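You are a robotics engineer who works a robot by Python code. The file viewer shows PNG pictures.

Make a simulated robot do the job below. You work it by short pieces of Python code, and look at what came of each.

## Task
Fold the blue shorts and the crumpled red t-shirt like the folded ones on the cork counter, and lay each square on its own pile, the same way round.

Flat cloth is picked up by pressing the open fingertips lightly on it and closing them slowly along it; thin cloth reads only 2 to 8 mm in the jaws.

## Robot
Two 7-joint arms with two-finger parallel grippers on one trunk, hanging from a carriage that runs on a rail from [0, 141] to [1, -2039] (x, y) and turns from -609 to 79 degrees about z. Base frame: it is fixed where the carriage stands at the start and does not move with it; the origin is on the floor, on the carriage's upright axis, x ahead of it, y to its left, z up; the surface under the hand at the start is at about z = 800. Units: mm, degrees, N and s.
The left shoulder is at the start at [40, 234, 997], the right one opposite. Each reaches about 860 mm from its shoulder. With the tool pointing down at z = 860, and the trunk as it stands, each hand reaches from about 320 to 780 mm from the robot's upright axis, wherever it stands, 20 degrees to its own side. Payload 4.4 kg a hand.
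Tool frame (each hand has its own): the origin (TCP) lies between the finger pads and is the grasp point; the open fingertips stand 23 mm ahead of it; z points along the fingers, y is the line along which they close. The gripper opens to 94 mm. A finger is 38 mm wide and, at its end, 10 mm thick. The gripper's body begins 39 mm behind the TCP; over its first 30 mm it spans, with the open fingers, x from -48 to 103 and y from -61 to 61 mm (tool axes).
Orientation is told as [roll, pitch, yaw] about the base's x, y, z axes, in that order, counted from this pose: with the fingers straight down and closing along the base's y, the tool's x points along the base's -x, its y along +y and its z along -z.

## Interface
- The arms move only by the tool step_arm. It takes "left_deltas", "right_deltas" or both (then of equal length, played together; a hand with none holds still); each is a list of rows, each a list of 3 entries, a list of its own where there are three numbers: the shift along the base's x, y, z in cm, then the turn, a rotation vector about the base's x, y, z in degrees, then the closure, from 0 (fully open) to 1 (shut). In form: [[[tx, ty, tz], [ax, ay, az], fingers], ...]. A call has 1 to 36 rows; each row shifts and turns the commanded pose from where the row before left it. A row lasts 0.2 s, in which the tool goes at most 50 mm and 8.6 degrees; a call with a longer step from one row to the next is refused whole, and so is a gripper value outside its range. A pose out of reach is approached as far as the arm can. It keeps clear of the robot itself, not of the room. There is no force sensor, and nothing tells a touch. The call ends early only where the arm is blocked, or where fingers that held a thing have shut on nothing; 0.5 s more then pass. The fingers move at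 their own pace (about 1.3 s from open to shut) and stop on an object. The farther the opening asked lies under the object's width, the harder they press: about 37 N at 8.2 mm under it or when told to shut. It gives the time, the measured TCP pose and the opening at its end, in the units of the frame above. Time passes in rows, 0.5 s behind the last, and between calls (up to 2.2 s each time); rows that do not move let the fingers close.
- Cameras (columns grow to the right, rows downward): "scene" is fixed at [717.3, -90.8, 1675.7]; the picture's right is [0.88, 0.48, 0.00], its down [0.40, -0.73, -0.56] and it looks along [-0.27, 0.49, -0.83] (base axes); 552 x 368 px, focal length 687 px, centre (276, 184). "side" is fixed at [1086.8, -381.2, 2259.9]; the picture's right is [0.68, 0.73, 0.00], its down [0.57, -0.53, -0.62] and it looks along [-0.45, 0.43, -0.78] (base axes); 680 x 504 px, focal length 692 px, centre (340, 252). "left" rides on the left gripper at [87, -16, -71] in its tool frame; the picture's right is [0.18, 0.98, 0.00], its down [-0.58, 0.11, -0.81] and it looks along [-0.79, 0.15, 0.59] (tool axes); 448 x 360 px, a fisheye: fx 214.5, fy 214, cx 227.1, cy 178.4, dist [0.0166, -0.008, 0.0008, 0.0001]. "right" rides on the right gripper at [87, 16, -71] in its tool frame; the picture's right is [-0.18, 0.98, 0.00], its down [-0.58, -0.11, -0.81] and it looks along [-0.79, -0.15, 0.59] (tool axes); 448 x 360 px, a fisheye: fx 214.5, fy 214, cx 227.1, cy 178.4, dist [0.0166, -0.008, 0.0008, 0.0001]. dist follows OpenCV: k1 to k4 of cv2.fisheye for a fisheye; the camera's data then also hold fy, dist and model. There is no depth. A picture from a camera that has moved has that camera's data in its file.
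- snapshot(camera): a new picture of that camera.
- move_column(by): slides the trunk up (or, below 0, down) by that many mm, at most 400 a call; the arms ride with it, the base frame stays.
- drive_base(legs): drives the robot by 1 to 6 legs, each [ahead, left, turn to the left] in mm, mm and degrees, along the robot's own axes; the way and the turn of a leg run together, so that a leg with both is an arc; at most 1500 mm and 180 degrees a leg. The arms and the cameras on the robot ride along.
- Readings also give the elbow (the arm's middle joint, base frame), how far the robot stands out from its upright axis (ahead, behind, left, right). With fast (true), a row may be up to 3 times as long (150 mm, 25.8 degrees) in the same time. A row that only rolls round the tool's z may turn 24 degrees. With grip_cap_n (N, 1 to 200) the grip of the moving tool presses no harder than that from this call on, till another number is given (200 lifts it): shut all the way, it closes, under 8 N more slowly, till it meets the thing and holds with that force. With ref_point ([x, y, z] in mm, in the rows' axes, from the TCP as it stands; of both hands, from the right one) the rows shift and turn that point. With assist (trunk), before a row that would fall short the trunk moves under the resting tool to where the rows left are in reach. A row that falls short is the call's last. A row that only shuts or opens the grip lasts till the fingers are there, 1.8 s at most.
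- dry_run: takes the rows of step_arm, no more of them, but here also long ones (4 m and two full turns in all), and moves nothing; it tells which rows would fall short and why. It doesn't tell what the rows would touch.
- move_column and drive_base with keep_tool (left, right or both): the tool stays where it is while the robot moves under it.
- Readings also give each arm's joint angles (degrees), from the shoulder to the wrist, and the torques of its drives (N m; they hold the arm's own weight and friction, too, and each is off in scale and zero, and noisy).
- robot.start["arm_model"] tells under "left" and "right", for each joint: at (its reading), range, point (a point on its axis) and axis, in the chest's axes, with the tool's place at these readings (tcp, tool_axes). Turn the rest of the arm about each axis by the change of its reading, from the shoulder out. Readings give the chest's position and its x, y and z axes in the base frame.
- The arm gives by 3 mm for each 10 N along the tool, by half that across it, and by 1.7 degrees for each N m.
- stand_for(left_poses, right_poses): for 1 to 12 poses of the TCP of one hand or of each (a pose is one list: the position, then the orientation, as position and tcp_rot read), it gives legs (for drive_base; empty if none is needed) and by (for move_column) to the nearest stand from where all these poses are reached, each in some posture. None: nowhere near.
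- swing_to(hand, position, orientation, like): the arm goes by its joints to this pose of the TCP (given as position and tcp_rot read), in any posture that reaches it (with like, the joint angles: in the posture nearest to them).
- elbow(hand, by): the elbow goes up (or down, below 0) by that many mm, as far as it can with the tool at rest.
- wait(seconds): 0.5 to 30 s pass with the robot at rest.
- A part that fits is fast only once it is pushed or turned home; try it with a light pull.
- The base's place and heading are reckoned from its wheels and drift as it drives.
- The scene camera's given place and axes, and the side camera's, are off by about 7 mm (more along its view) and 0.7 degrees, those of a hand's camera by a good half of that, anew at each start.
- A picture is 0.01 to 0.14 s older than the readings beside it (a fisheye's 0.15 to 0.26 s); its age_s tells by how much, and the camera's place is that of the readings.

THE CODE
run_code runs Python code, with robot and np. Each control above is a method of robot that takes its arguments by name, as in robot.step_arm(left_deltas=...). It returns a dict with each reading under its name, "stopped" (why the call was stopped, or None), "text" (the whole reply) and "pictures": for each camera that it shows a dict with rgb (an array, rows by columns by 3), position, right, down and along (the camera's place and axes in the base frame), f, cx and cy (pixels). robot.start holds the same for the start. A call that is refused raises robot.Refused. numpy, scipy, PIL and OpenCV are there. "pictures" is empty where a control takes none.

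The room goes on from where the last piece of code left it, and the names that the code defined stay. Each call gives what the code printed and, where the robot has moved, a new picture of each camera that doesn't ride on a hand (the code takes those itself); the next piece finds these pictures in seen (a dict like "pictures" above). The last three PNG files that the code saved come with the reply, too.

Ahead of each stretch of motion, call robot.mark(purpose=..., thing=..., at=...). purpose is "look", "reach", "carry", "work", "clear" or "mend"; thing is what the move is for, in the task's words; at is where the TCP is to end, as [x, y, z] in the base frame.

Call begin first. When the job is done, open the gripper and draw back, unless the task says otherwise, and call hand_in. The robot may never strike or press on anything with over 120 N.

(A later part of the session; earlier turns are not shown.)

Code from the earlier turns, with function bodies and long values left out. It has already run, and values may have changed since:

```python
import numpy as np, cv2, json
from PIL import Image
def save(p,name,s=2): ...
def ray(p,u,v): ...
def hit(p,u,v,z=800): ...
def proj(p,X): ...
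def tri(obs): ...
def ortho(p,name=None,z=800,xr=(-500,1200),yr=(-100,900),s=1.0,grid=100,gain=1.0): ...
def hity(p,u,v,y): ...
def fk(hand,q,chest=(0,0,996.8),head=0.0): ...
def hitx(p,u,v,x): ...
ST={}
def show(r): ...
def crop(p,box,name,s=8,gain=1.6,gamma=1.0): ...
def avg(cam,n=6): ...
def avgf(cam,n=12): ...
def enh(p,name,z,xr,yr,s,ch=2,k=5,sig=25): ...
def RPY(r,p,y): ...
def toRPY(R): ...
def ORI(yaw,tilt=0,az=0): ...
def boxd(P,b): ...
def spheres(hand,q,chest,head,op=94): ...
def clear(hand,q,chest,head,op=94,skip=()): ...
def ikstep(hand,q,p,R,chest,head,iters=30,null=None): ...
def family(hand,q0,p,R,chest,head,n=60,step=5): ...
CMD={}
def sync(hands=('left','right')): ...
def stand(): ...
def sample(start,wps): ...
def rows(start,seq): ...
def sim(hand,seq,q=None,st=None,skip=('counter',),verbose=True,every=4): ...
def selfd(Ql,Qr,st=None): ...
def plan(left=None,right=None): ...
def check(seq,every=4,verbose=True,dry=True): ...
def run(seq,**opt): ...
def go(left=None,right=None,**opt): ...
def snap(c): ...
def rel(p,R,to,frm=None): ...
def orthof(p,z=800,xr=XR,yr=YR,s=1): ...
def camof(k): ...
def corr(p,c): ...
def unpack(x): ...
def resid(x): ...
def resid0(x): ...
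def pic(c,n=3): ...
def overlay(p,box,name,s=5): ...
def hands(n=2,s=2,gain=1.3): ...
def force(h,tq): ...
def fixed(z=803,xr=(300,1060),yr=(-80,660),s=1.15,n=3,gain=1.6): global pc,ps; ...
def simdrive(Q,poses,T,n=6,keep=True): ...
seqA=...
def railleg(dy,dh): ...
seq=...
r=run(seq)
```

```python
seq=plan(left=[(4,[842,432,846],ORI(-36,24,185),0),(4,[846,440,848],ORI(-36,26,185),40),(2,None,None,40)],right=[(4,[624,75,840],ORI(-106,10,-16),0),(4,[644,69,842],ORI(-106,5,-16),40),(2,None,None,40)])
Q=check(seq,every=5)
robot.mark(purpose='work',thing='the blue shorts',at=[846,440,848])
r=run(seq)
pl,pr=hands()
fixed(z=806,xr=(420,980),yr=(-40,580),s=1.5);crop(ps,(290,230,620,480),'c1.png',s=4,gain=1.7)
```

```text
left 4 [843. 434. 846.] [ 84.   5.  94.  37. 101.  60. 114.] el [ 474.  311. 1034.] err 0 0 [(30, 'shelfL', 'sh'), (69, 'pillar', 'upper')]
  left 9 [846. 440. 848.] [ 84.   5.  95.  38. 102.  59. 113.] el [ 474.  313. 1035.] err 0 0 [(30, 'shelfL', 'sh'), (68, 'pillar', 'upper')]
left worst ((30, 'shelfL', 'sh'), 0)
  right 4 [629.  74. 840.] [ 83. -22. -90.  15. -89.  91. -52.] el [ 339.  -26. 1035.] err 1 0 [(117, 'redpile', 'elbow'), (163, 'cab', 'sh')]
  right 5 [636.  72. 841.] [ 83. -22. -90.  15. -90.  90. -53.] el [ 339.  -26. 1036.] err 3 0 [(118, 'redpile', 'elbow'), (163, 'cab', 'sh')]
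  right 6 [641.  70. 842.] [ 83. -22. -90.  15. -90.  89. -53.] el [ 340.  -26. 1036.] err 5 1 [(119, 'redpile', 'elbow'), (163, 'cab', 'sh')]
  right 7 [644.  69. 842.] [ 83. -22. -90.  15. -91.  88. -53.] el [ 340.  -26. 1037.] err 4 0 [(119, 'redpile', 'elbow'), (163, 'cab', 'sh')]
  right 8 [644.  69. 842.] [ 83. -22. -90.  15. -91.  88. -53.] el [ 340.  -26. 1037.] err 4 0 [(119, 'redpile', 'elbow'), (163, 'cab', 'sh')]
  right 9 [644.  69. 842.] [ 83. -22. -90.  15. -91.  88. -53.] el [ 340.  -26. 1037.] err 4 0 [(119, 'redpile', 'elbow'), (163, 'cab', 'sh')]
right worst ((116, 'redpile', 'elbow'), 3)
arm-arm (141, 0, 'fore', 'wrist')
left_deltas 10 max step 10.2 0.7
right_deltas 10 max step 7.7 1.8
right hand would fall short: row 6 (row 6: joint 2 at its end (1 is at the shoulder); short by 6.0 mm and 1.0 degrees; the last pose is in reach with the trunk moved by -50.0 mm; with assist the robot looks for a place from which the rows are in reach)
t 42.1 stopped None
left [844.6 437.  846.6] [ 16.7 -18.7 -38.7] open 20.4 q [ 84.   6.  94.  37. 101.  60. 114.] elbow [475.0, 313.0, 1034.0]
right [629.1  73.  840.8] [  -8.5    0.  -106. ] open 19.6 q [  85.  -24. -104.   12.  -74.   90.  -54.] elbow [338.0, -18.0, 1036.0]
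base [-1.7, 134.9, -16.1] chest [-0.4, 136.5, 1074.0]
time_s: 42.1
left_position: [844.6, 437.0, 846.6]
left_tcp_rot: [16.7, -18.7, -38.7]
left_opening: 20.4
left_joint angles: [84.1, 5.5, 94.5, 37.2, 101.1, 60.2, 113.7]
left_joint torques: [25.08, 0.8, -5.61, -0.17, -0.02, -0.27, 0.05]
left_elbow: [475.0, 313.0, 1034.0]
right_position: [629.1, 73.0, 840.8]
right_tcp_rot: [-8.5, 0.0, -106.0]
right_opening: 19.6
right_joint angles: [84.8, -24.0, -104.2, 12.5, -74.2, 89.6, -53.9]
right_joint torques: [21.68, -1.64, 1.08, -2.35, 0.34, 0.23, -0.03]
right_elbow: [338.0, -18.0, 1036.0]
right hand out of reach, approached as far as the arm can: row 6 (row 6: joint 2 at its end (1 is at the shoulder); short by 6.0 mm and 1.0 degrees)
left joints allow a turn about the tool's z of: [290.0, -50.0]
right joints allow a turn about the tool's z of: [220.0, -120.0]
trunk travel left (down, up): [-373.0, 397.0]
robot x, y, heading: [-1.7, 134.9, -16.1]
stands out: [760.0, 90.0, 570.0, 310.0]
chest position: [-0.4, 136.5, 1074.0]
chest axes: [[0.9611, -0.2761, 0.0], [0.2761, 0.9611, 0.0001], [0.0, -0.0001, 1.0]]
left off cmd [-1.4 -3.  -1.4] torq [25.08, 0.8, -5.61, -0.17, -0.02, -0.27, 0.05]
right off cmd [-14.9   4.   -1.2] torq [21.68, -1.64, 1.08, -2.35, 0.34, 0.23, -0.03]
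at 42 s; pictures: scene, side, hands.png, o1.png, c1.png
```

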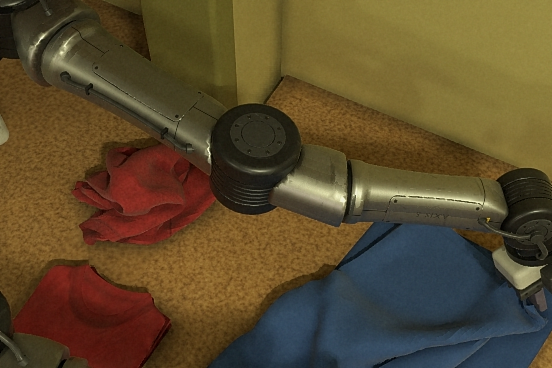

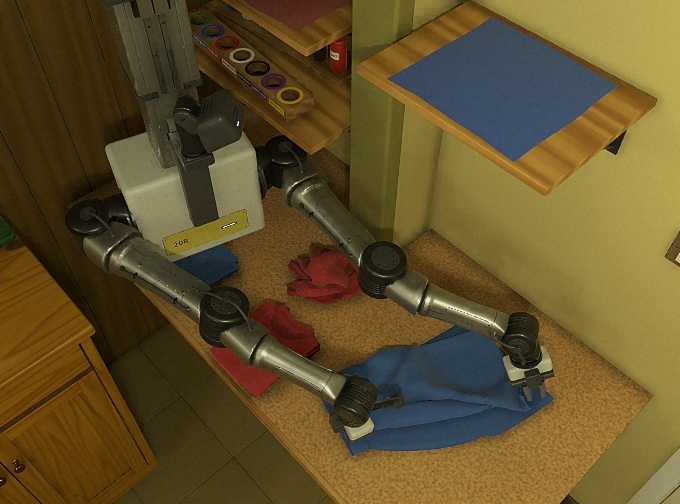

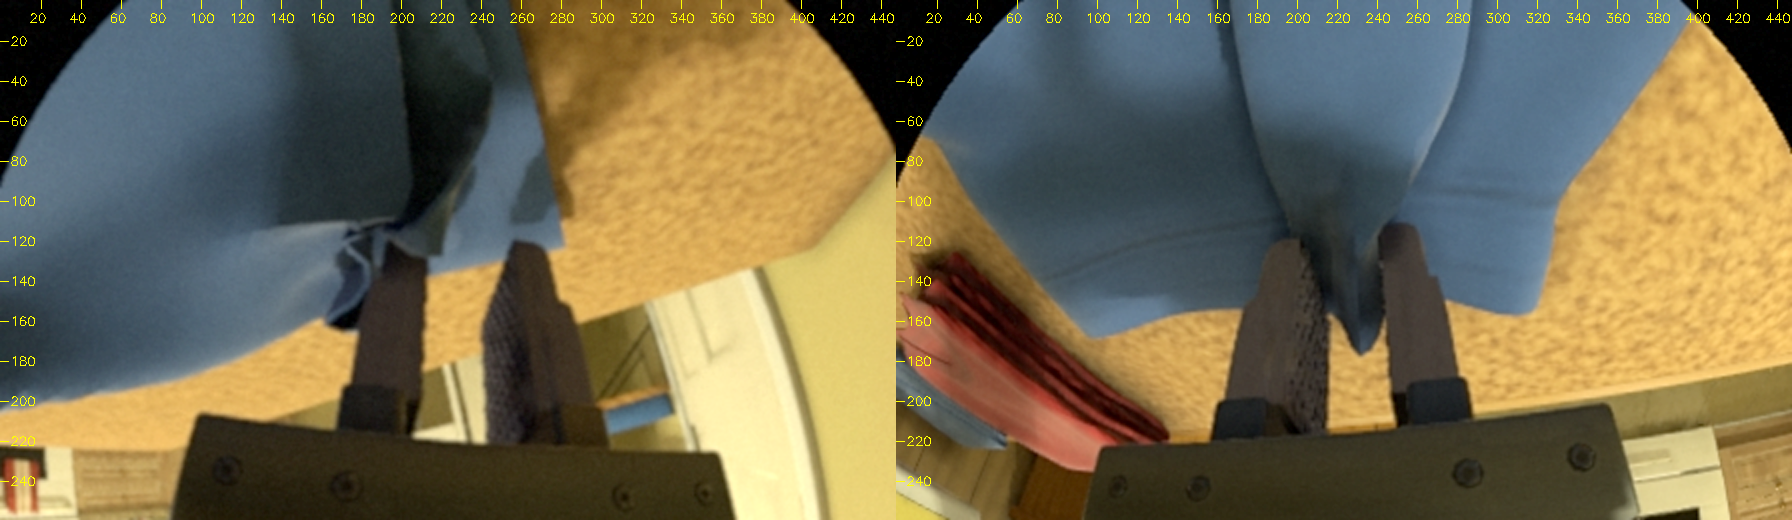

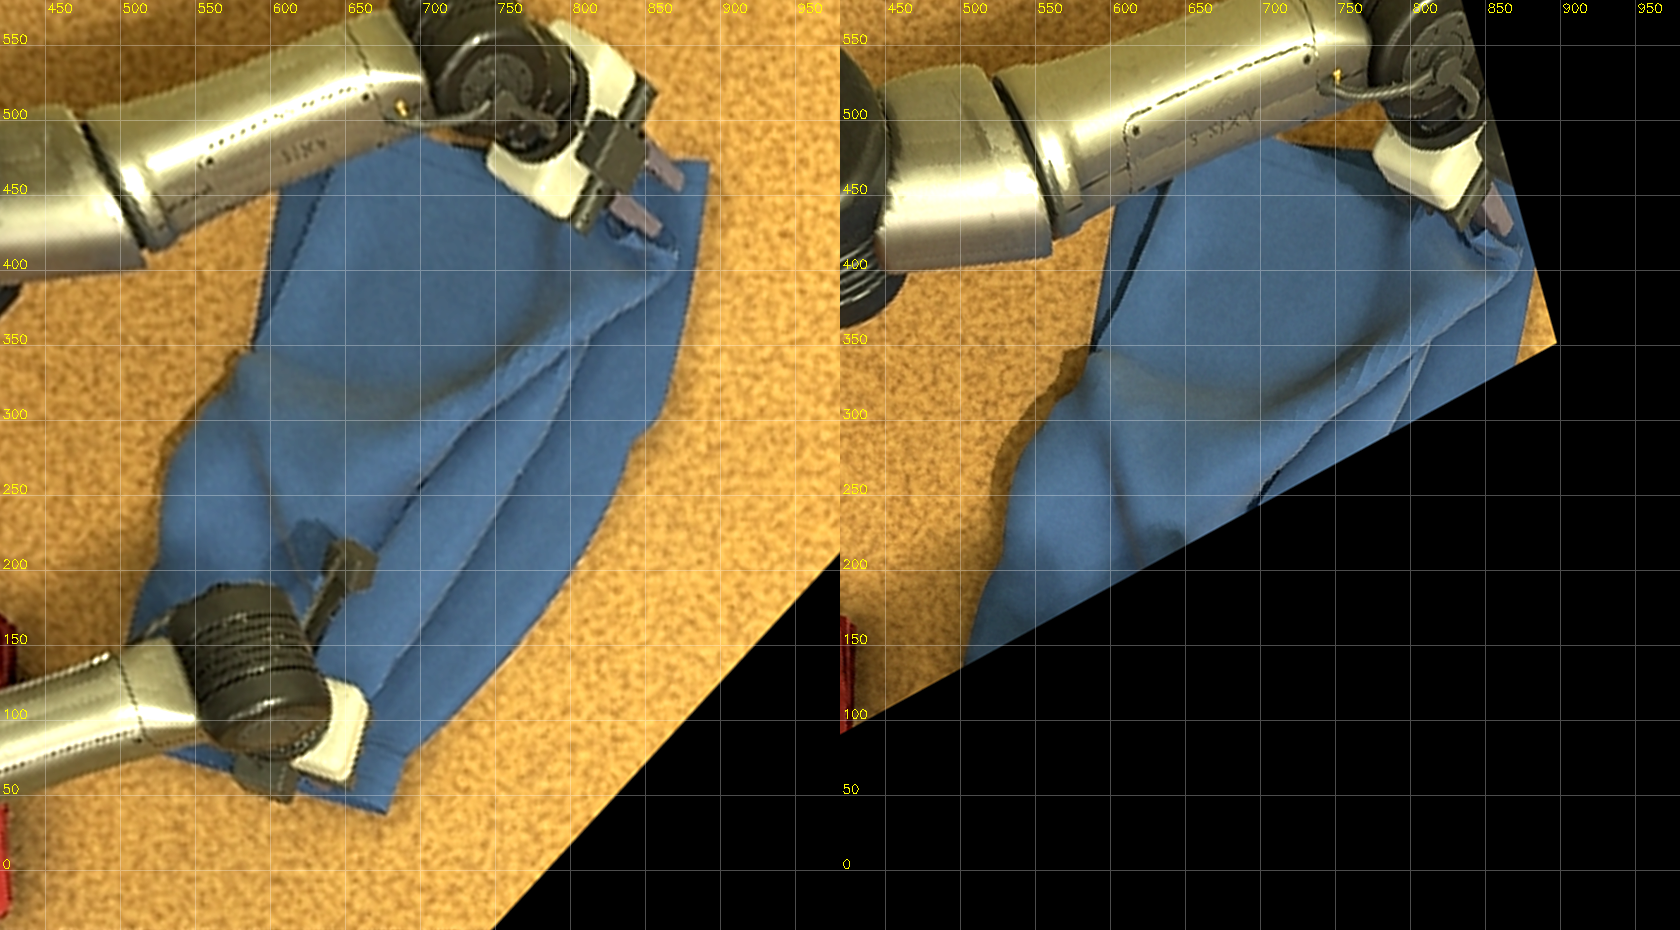

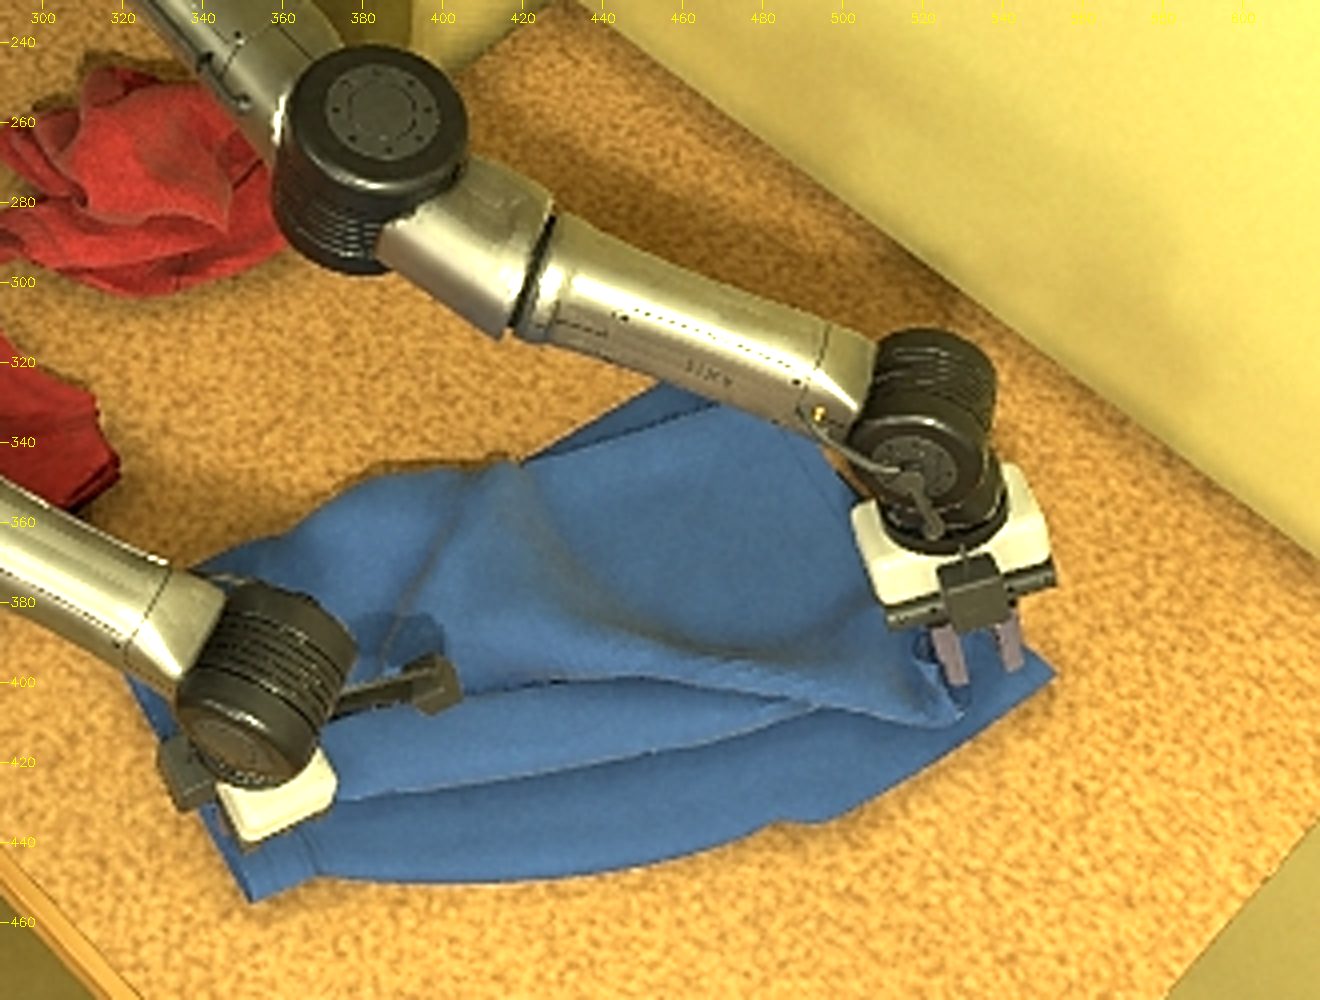

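```python
def safe(seq,every=4,verbose=False,minclear=5,**opt):
    n=len(next(iter(seq.values())));Q={};ok=True
    for h in('left','right'):
        Q[h]=sim(h,seq[h],every=every,verbose=verbose,skip=opt.get('skip',('counter',))) if h in seq else [np.array(ST[h+'_joint angles'],float)]*n
        if h in seq:
            c=min(clear(h,q,*stand(),max(s[2],0),opt.get('skip',('counter',)))[0][0] for q,s in zip(Q[h],seq[h]))
            if c<minclear: ok=False
    if selfd(Q['left'],Q['right'])[0]<minclear: ok=False
    opt.pop('skip',None)
    kw={h+'_deltas':rows(CMD[h],s[:36]) for h,s in seq.items()}
    t=robot.dry_run(**kw)['text'];print(t)
    if 'every row is in reach' not in t: ok=False
    if not ok: print('NOT RUN');return None
    return run(seq,**opt)
sync();CMD['left'][2]=20.4;CMD['right'][2]=19.6
u=np.array([.961,-.276,0]);p0=CMD['right'][0]
seq=plan(left=[(3,[846,445,875],None,26),(9,[760,400,940],ORI(-60,10,185),40)],
 right=[(3,np.r_[(p0+u*10)[:2],836.5],ORI(-106,2,-16),30),(4,np.r_[(p0+u*42)[:2],838],ORI(-106,9,164),30),(3,np.r_[(p0+u*66)[:2],842],ORI(-106,18,164),30),(2,np.r_[(p0+u*66)[:2],870],ORI(-106,20,164),30)])
robot.mark(purpose='work',thing='the blue shorts',at=[692,55,870])
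r=safe(seq,verbose=True)
if r:
    pl,pr=hands();fixed(z=806,xr=(420,980),yr=(-40,580),s=1.5);crop(ps,(290,230,620,480),'c1.png',s=4,gain=1.7)
```

```text
left 3 [843. 444. 884.] [ 87.   6.  93.  37.  99.  65. 111.] el [ 477.  318. 1055.] err 0 0 [(32, 'shelfL', 'sh'), (66, 'pillar', 'upper')]
  left 7 [799. 420. 919.] [91. -3. 93. 54. 97. 75. 95.] el [ 467.  259. 1080.] err 0 0 [(32, 'shelfL', 'sh'), (78, 'pillar', 'sh')]
  left 11 [760. 400. 940.] [93. -9. 91. 62. 92. 82. 82.] el [ 456.  223. 1094.] err 0 0 [(32, 'shelfL', 'sh'), (78, 'pillar', 'sh')]
left worst ((32, 'shelfL', 'sh'), 0)
  right 3 [645.  69. 837.] [  87.  -17. -107.   28.  -78.   80.  -45.] el [ 346.  -60. 1047.] err 0 0 [(133, 'redpile', 'elbow'), (162, 'cab', 'sh')]
  right 7 [679.  59. 839.] [  87.  -19. -109.   24.  -83.   71.  -46.] el [ 344.  -48. 1045.] err 0 0 [(130, 'redpile', 'elbow'), (162, 'cab', 'sh')]
  right 11 [693.  55. 870.] [  91.  -16. -112.   33.  -86.   66.  -38.] el [ 348.  -70. 1071.] err 0 0 [(160, 'redpile', 'elbow'), (162, 'cab', 'sh')]
right worst ((125, 'redpile', 'elbow'), 0)
arm-arm (116, 11, 'fore', 'wrist')
every row is in reach
t 45.0 stopped None
left [760.3 400.1 940.3] [  9.3  -4.2 -60.3] open 38.4 q [93. -9. 91. 62. 92. 82. 82.] elbow [456.0, 223.0, 1094.0]
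right [692.8  54.9 869.6] [  20.    -0.2 -105.9] open 29.6 q [  91.  -16. -111.   32.  -87.   67.  -39.] elbow [348.0, -69.0, 1070.0]
base [-1.7, 134.9, -16.1] chest [-0.4, 136.3, 1074.0]
left off cmd [0.3 0.1 0.3] torq [23.28, 0.44, -7.74, -0.7, -0.06, -0.07, 0.12]
right off cmd [ 0.3  0.1 -0.4] torq [22.47, -0.4, 3.54, -3.91, -0.09, -0.14, 0.0]
at 45 s; pictures: scene, side, hands.png, o1.png, c1.png
```

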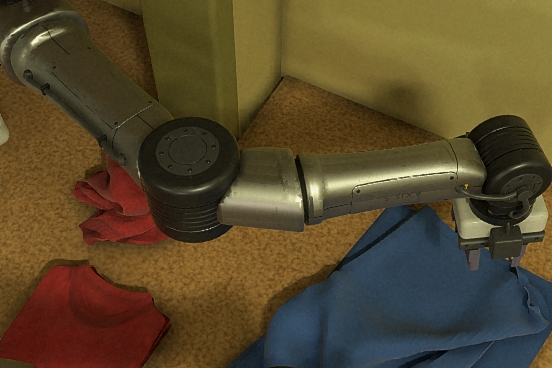

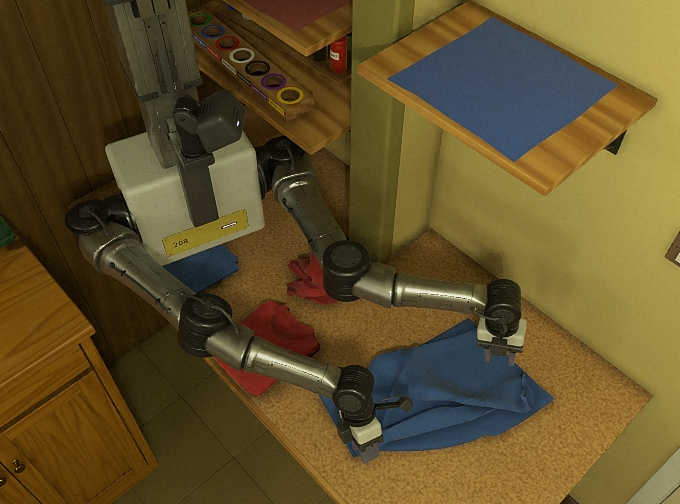

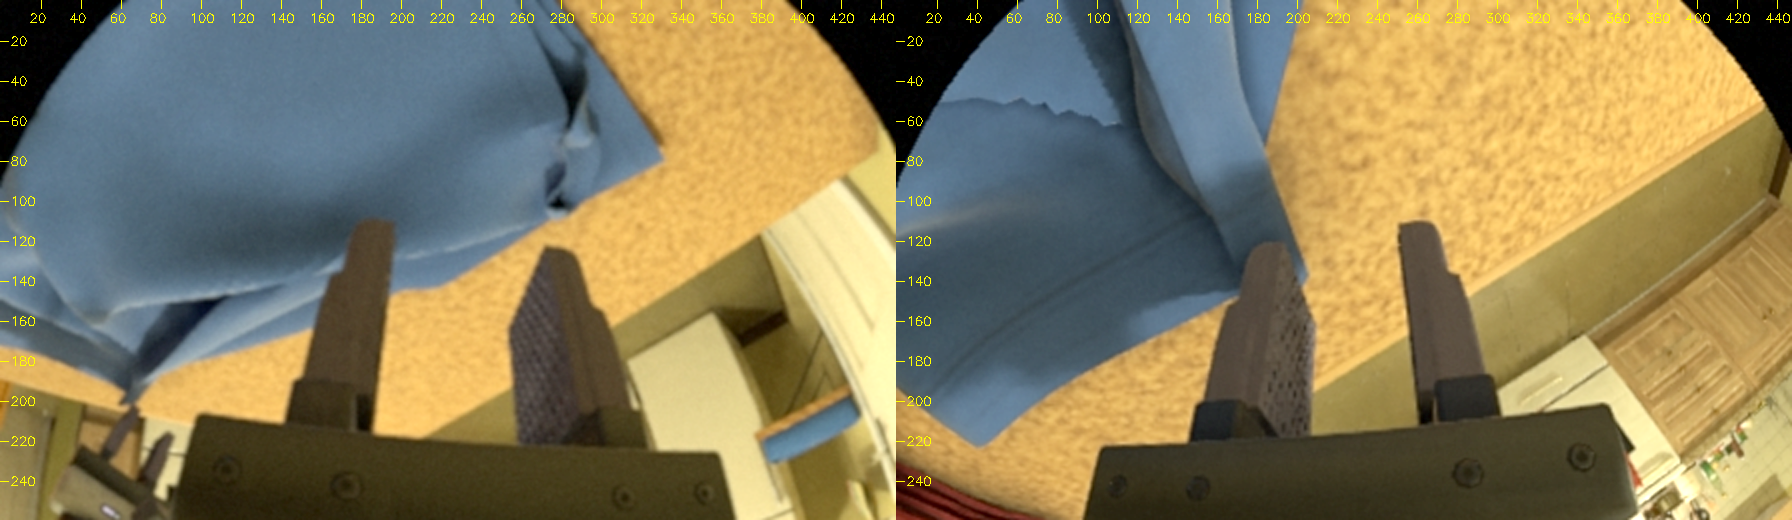

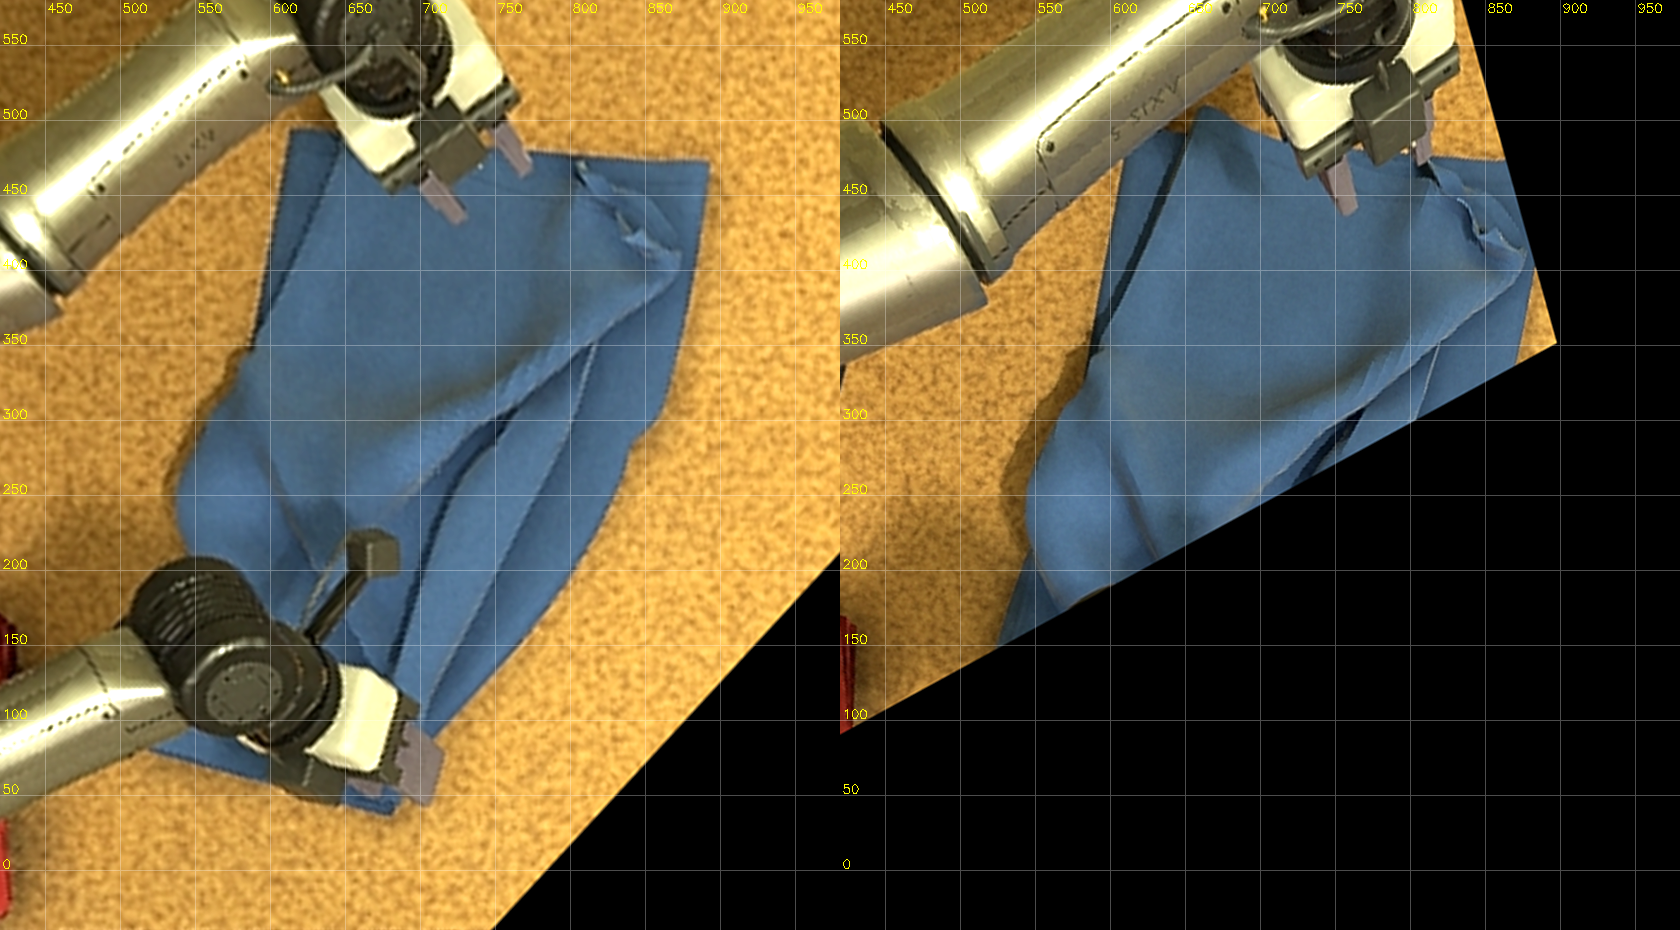

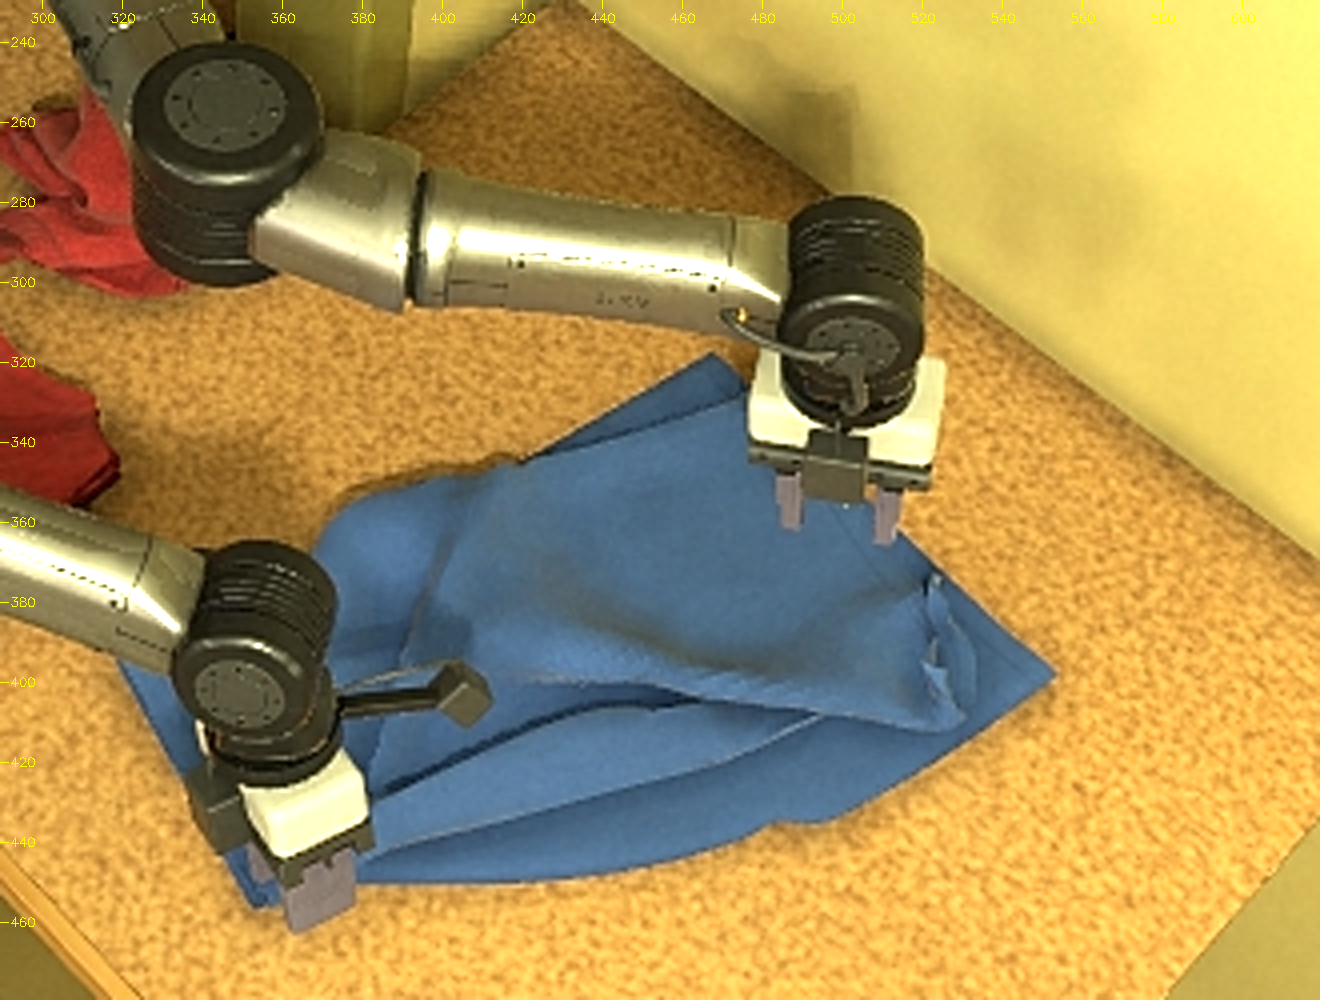

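```python
pr=pic('right',6);pl=pic('left',6);pc=pic('scene',8)
crop(pr,(0,0,260,240),'c1.png',s=5,gain=1.7)
crop(pl,(0,0,360,220),'c2.png',s=4.5,gain=1.7)
crop(pc,(220,190,552,368),'c3.png',s=5,gain=2.4)
```

```text
at 45 s; pictures: c1.png, c2.png, c3.png
```

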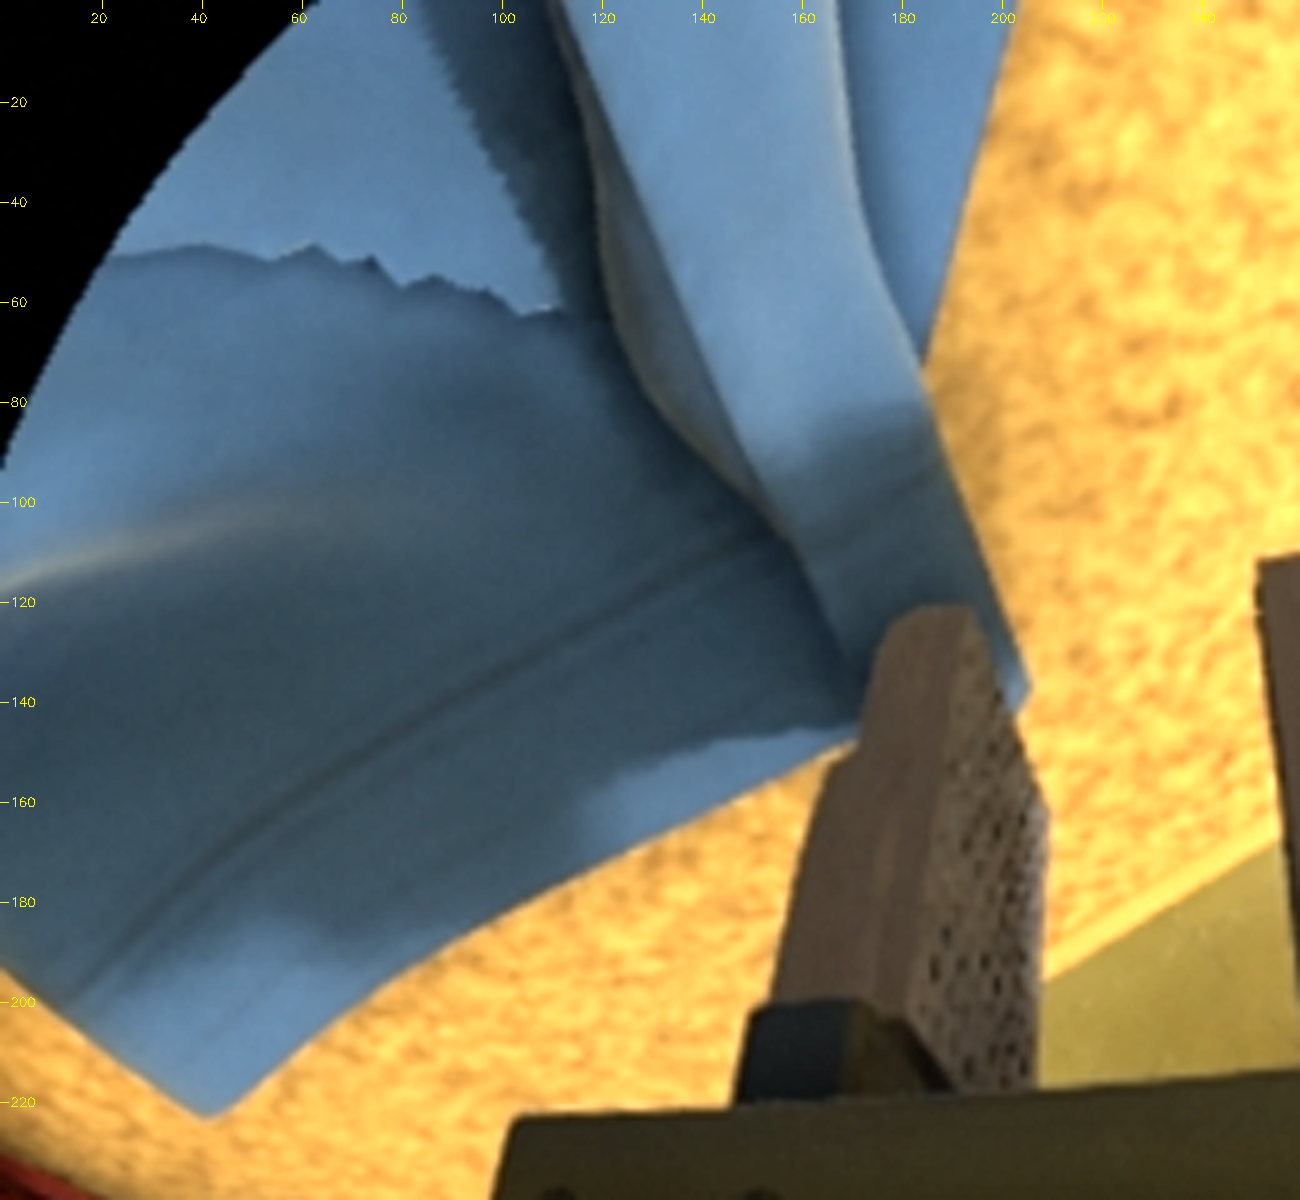

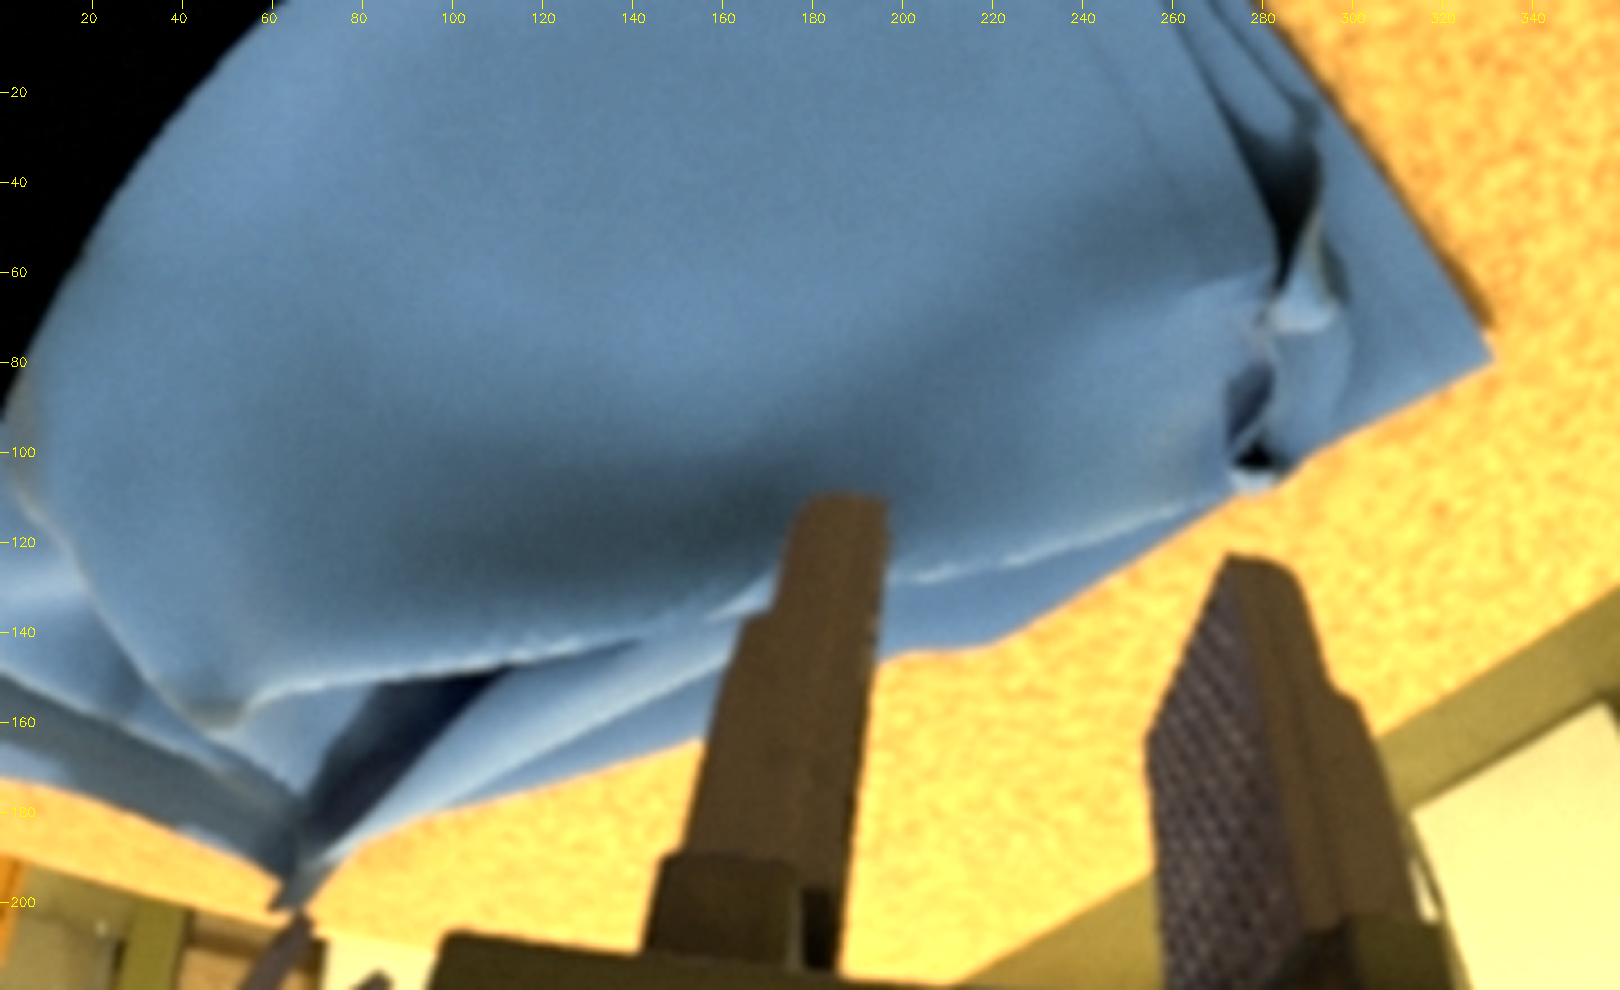

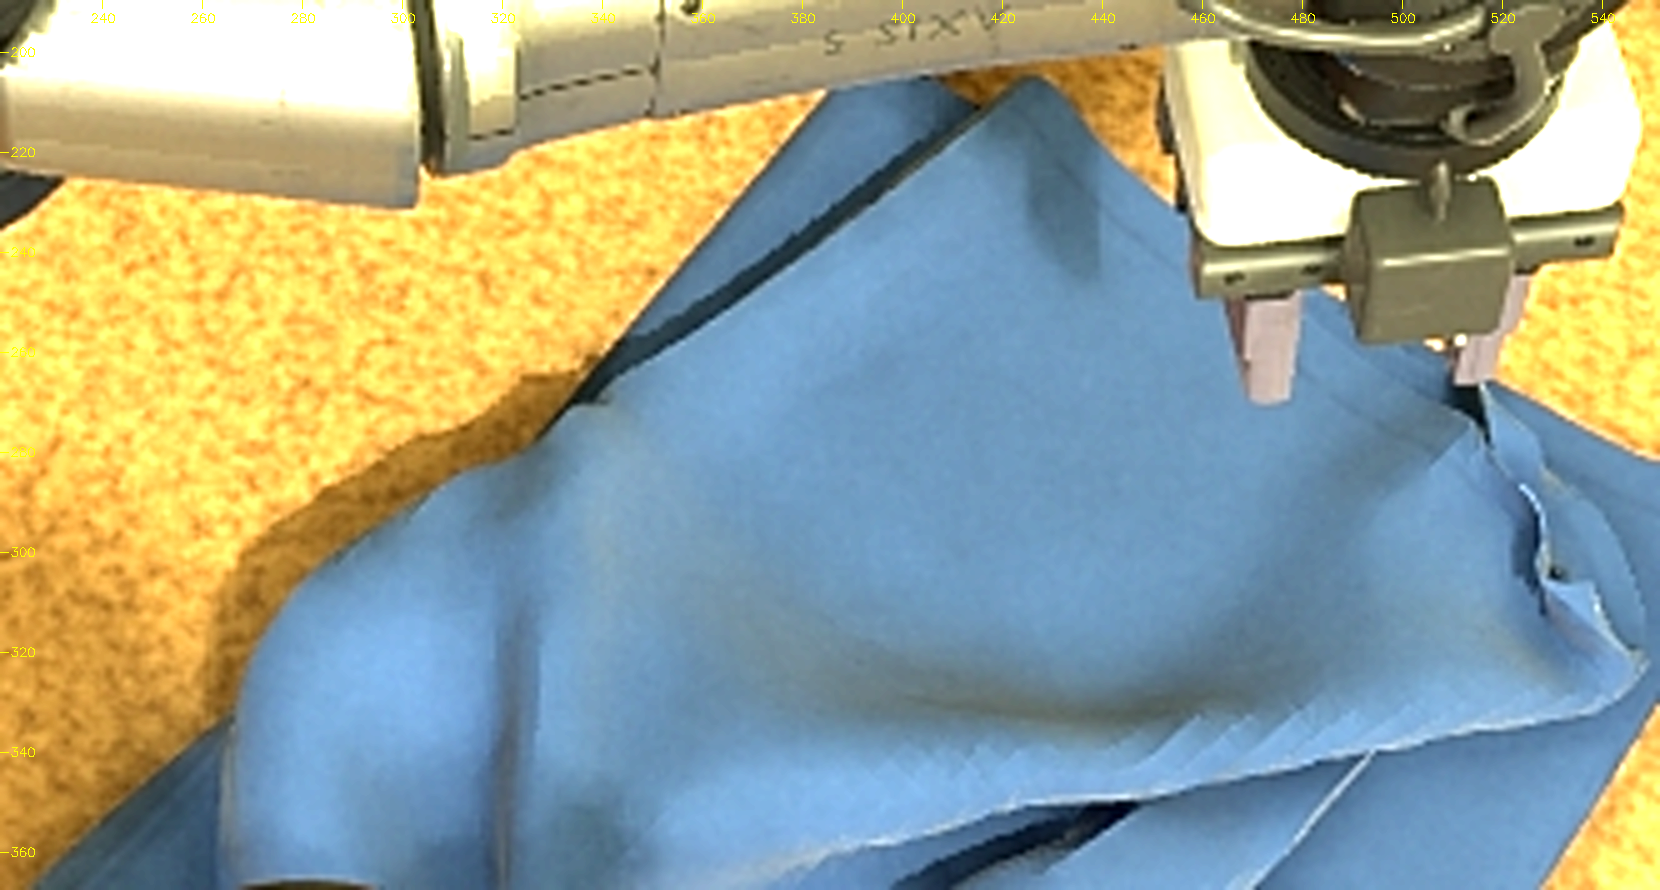

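```python
ps=pic('side',8)
a=ortho(pr,None,z=810,xr=(460,760),yr=(-20,260),s=3,grid=20,gain=1.7);b=ortho(ps,None,z=806,xr=(460,760),yr=(-20,260),s=3,grid=20,gain=2.2)
Image.fromarray(np.hstack([a,b])).save('o1.png')
print(tri([(pr,42,222),(ps,318,395)]))
```

```text
(array([522.4,  77.1, 824.6]), [5.3, 5.3])
at 45 s; pictures: o1.png
```

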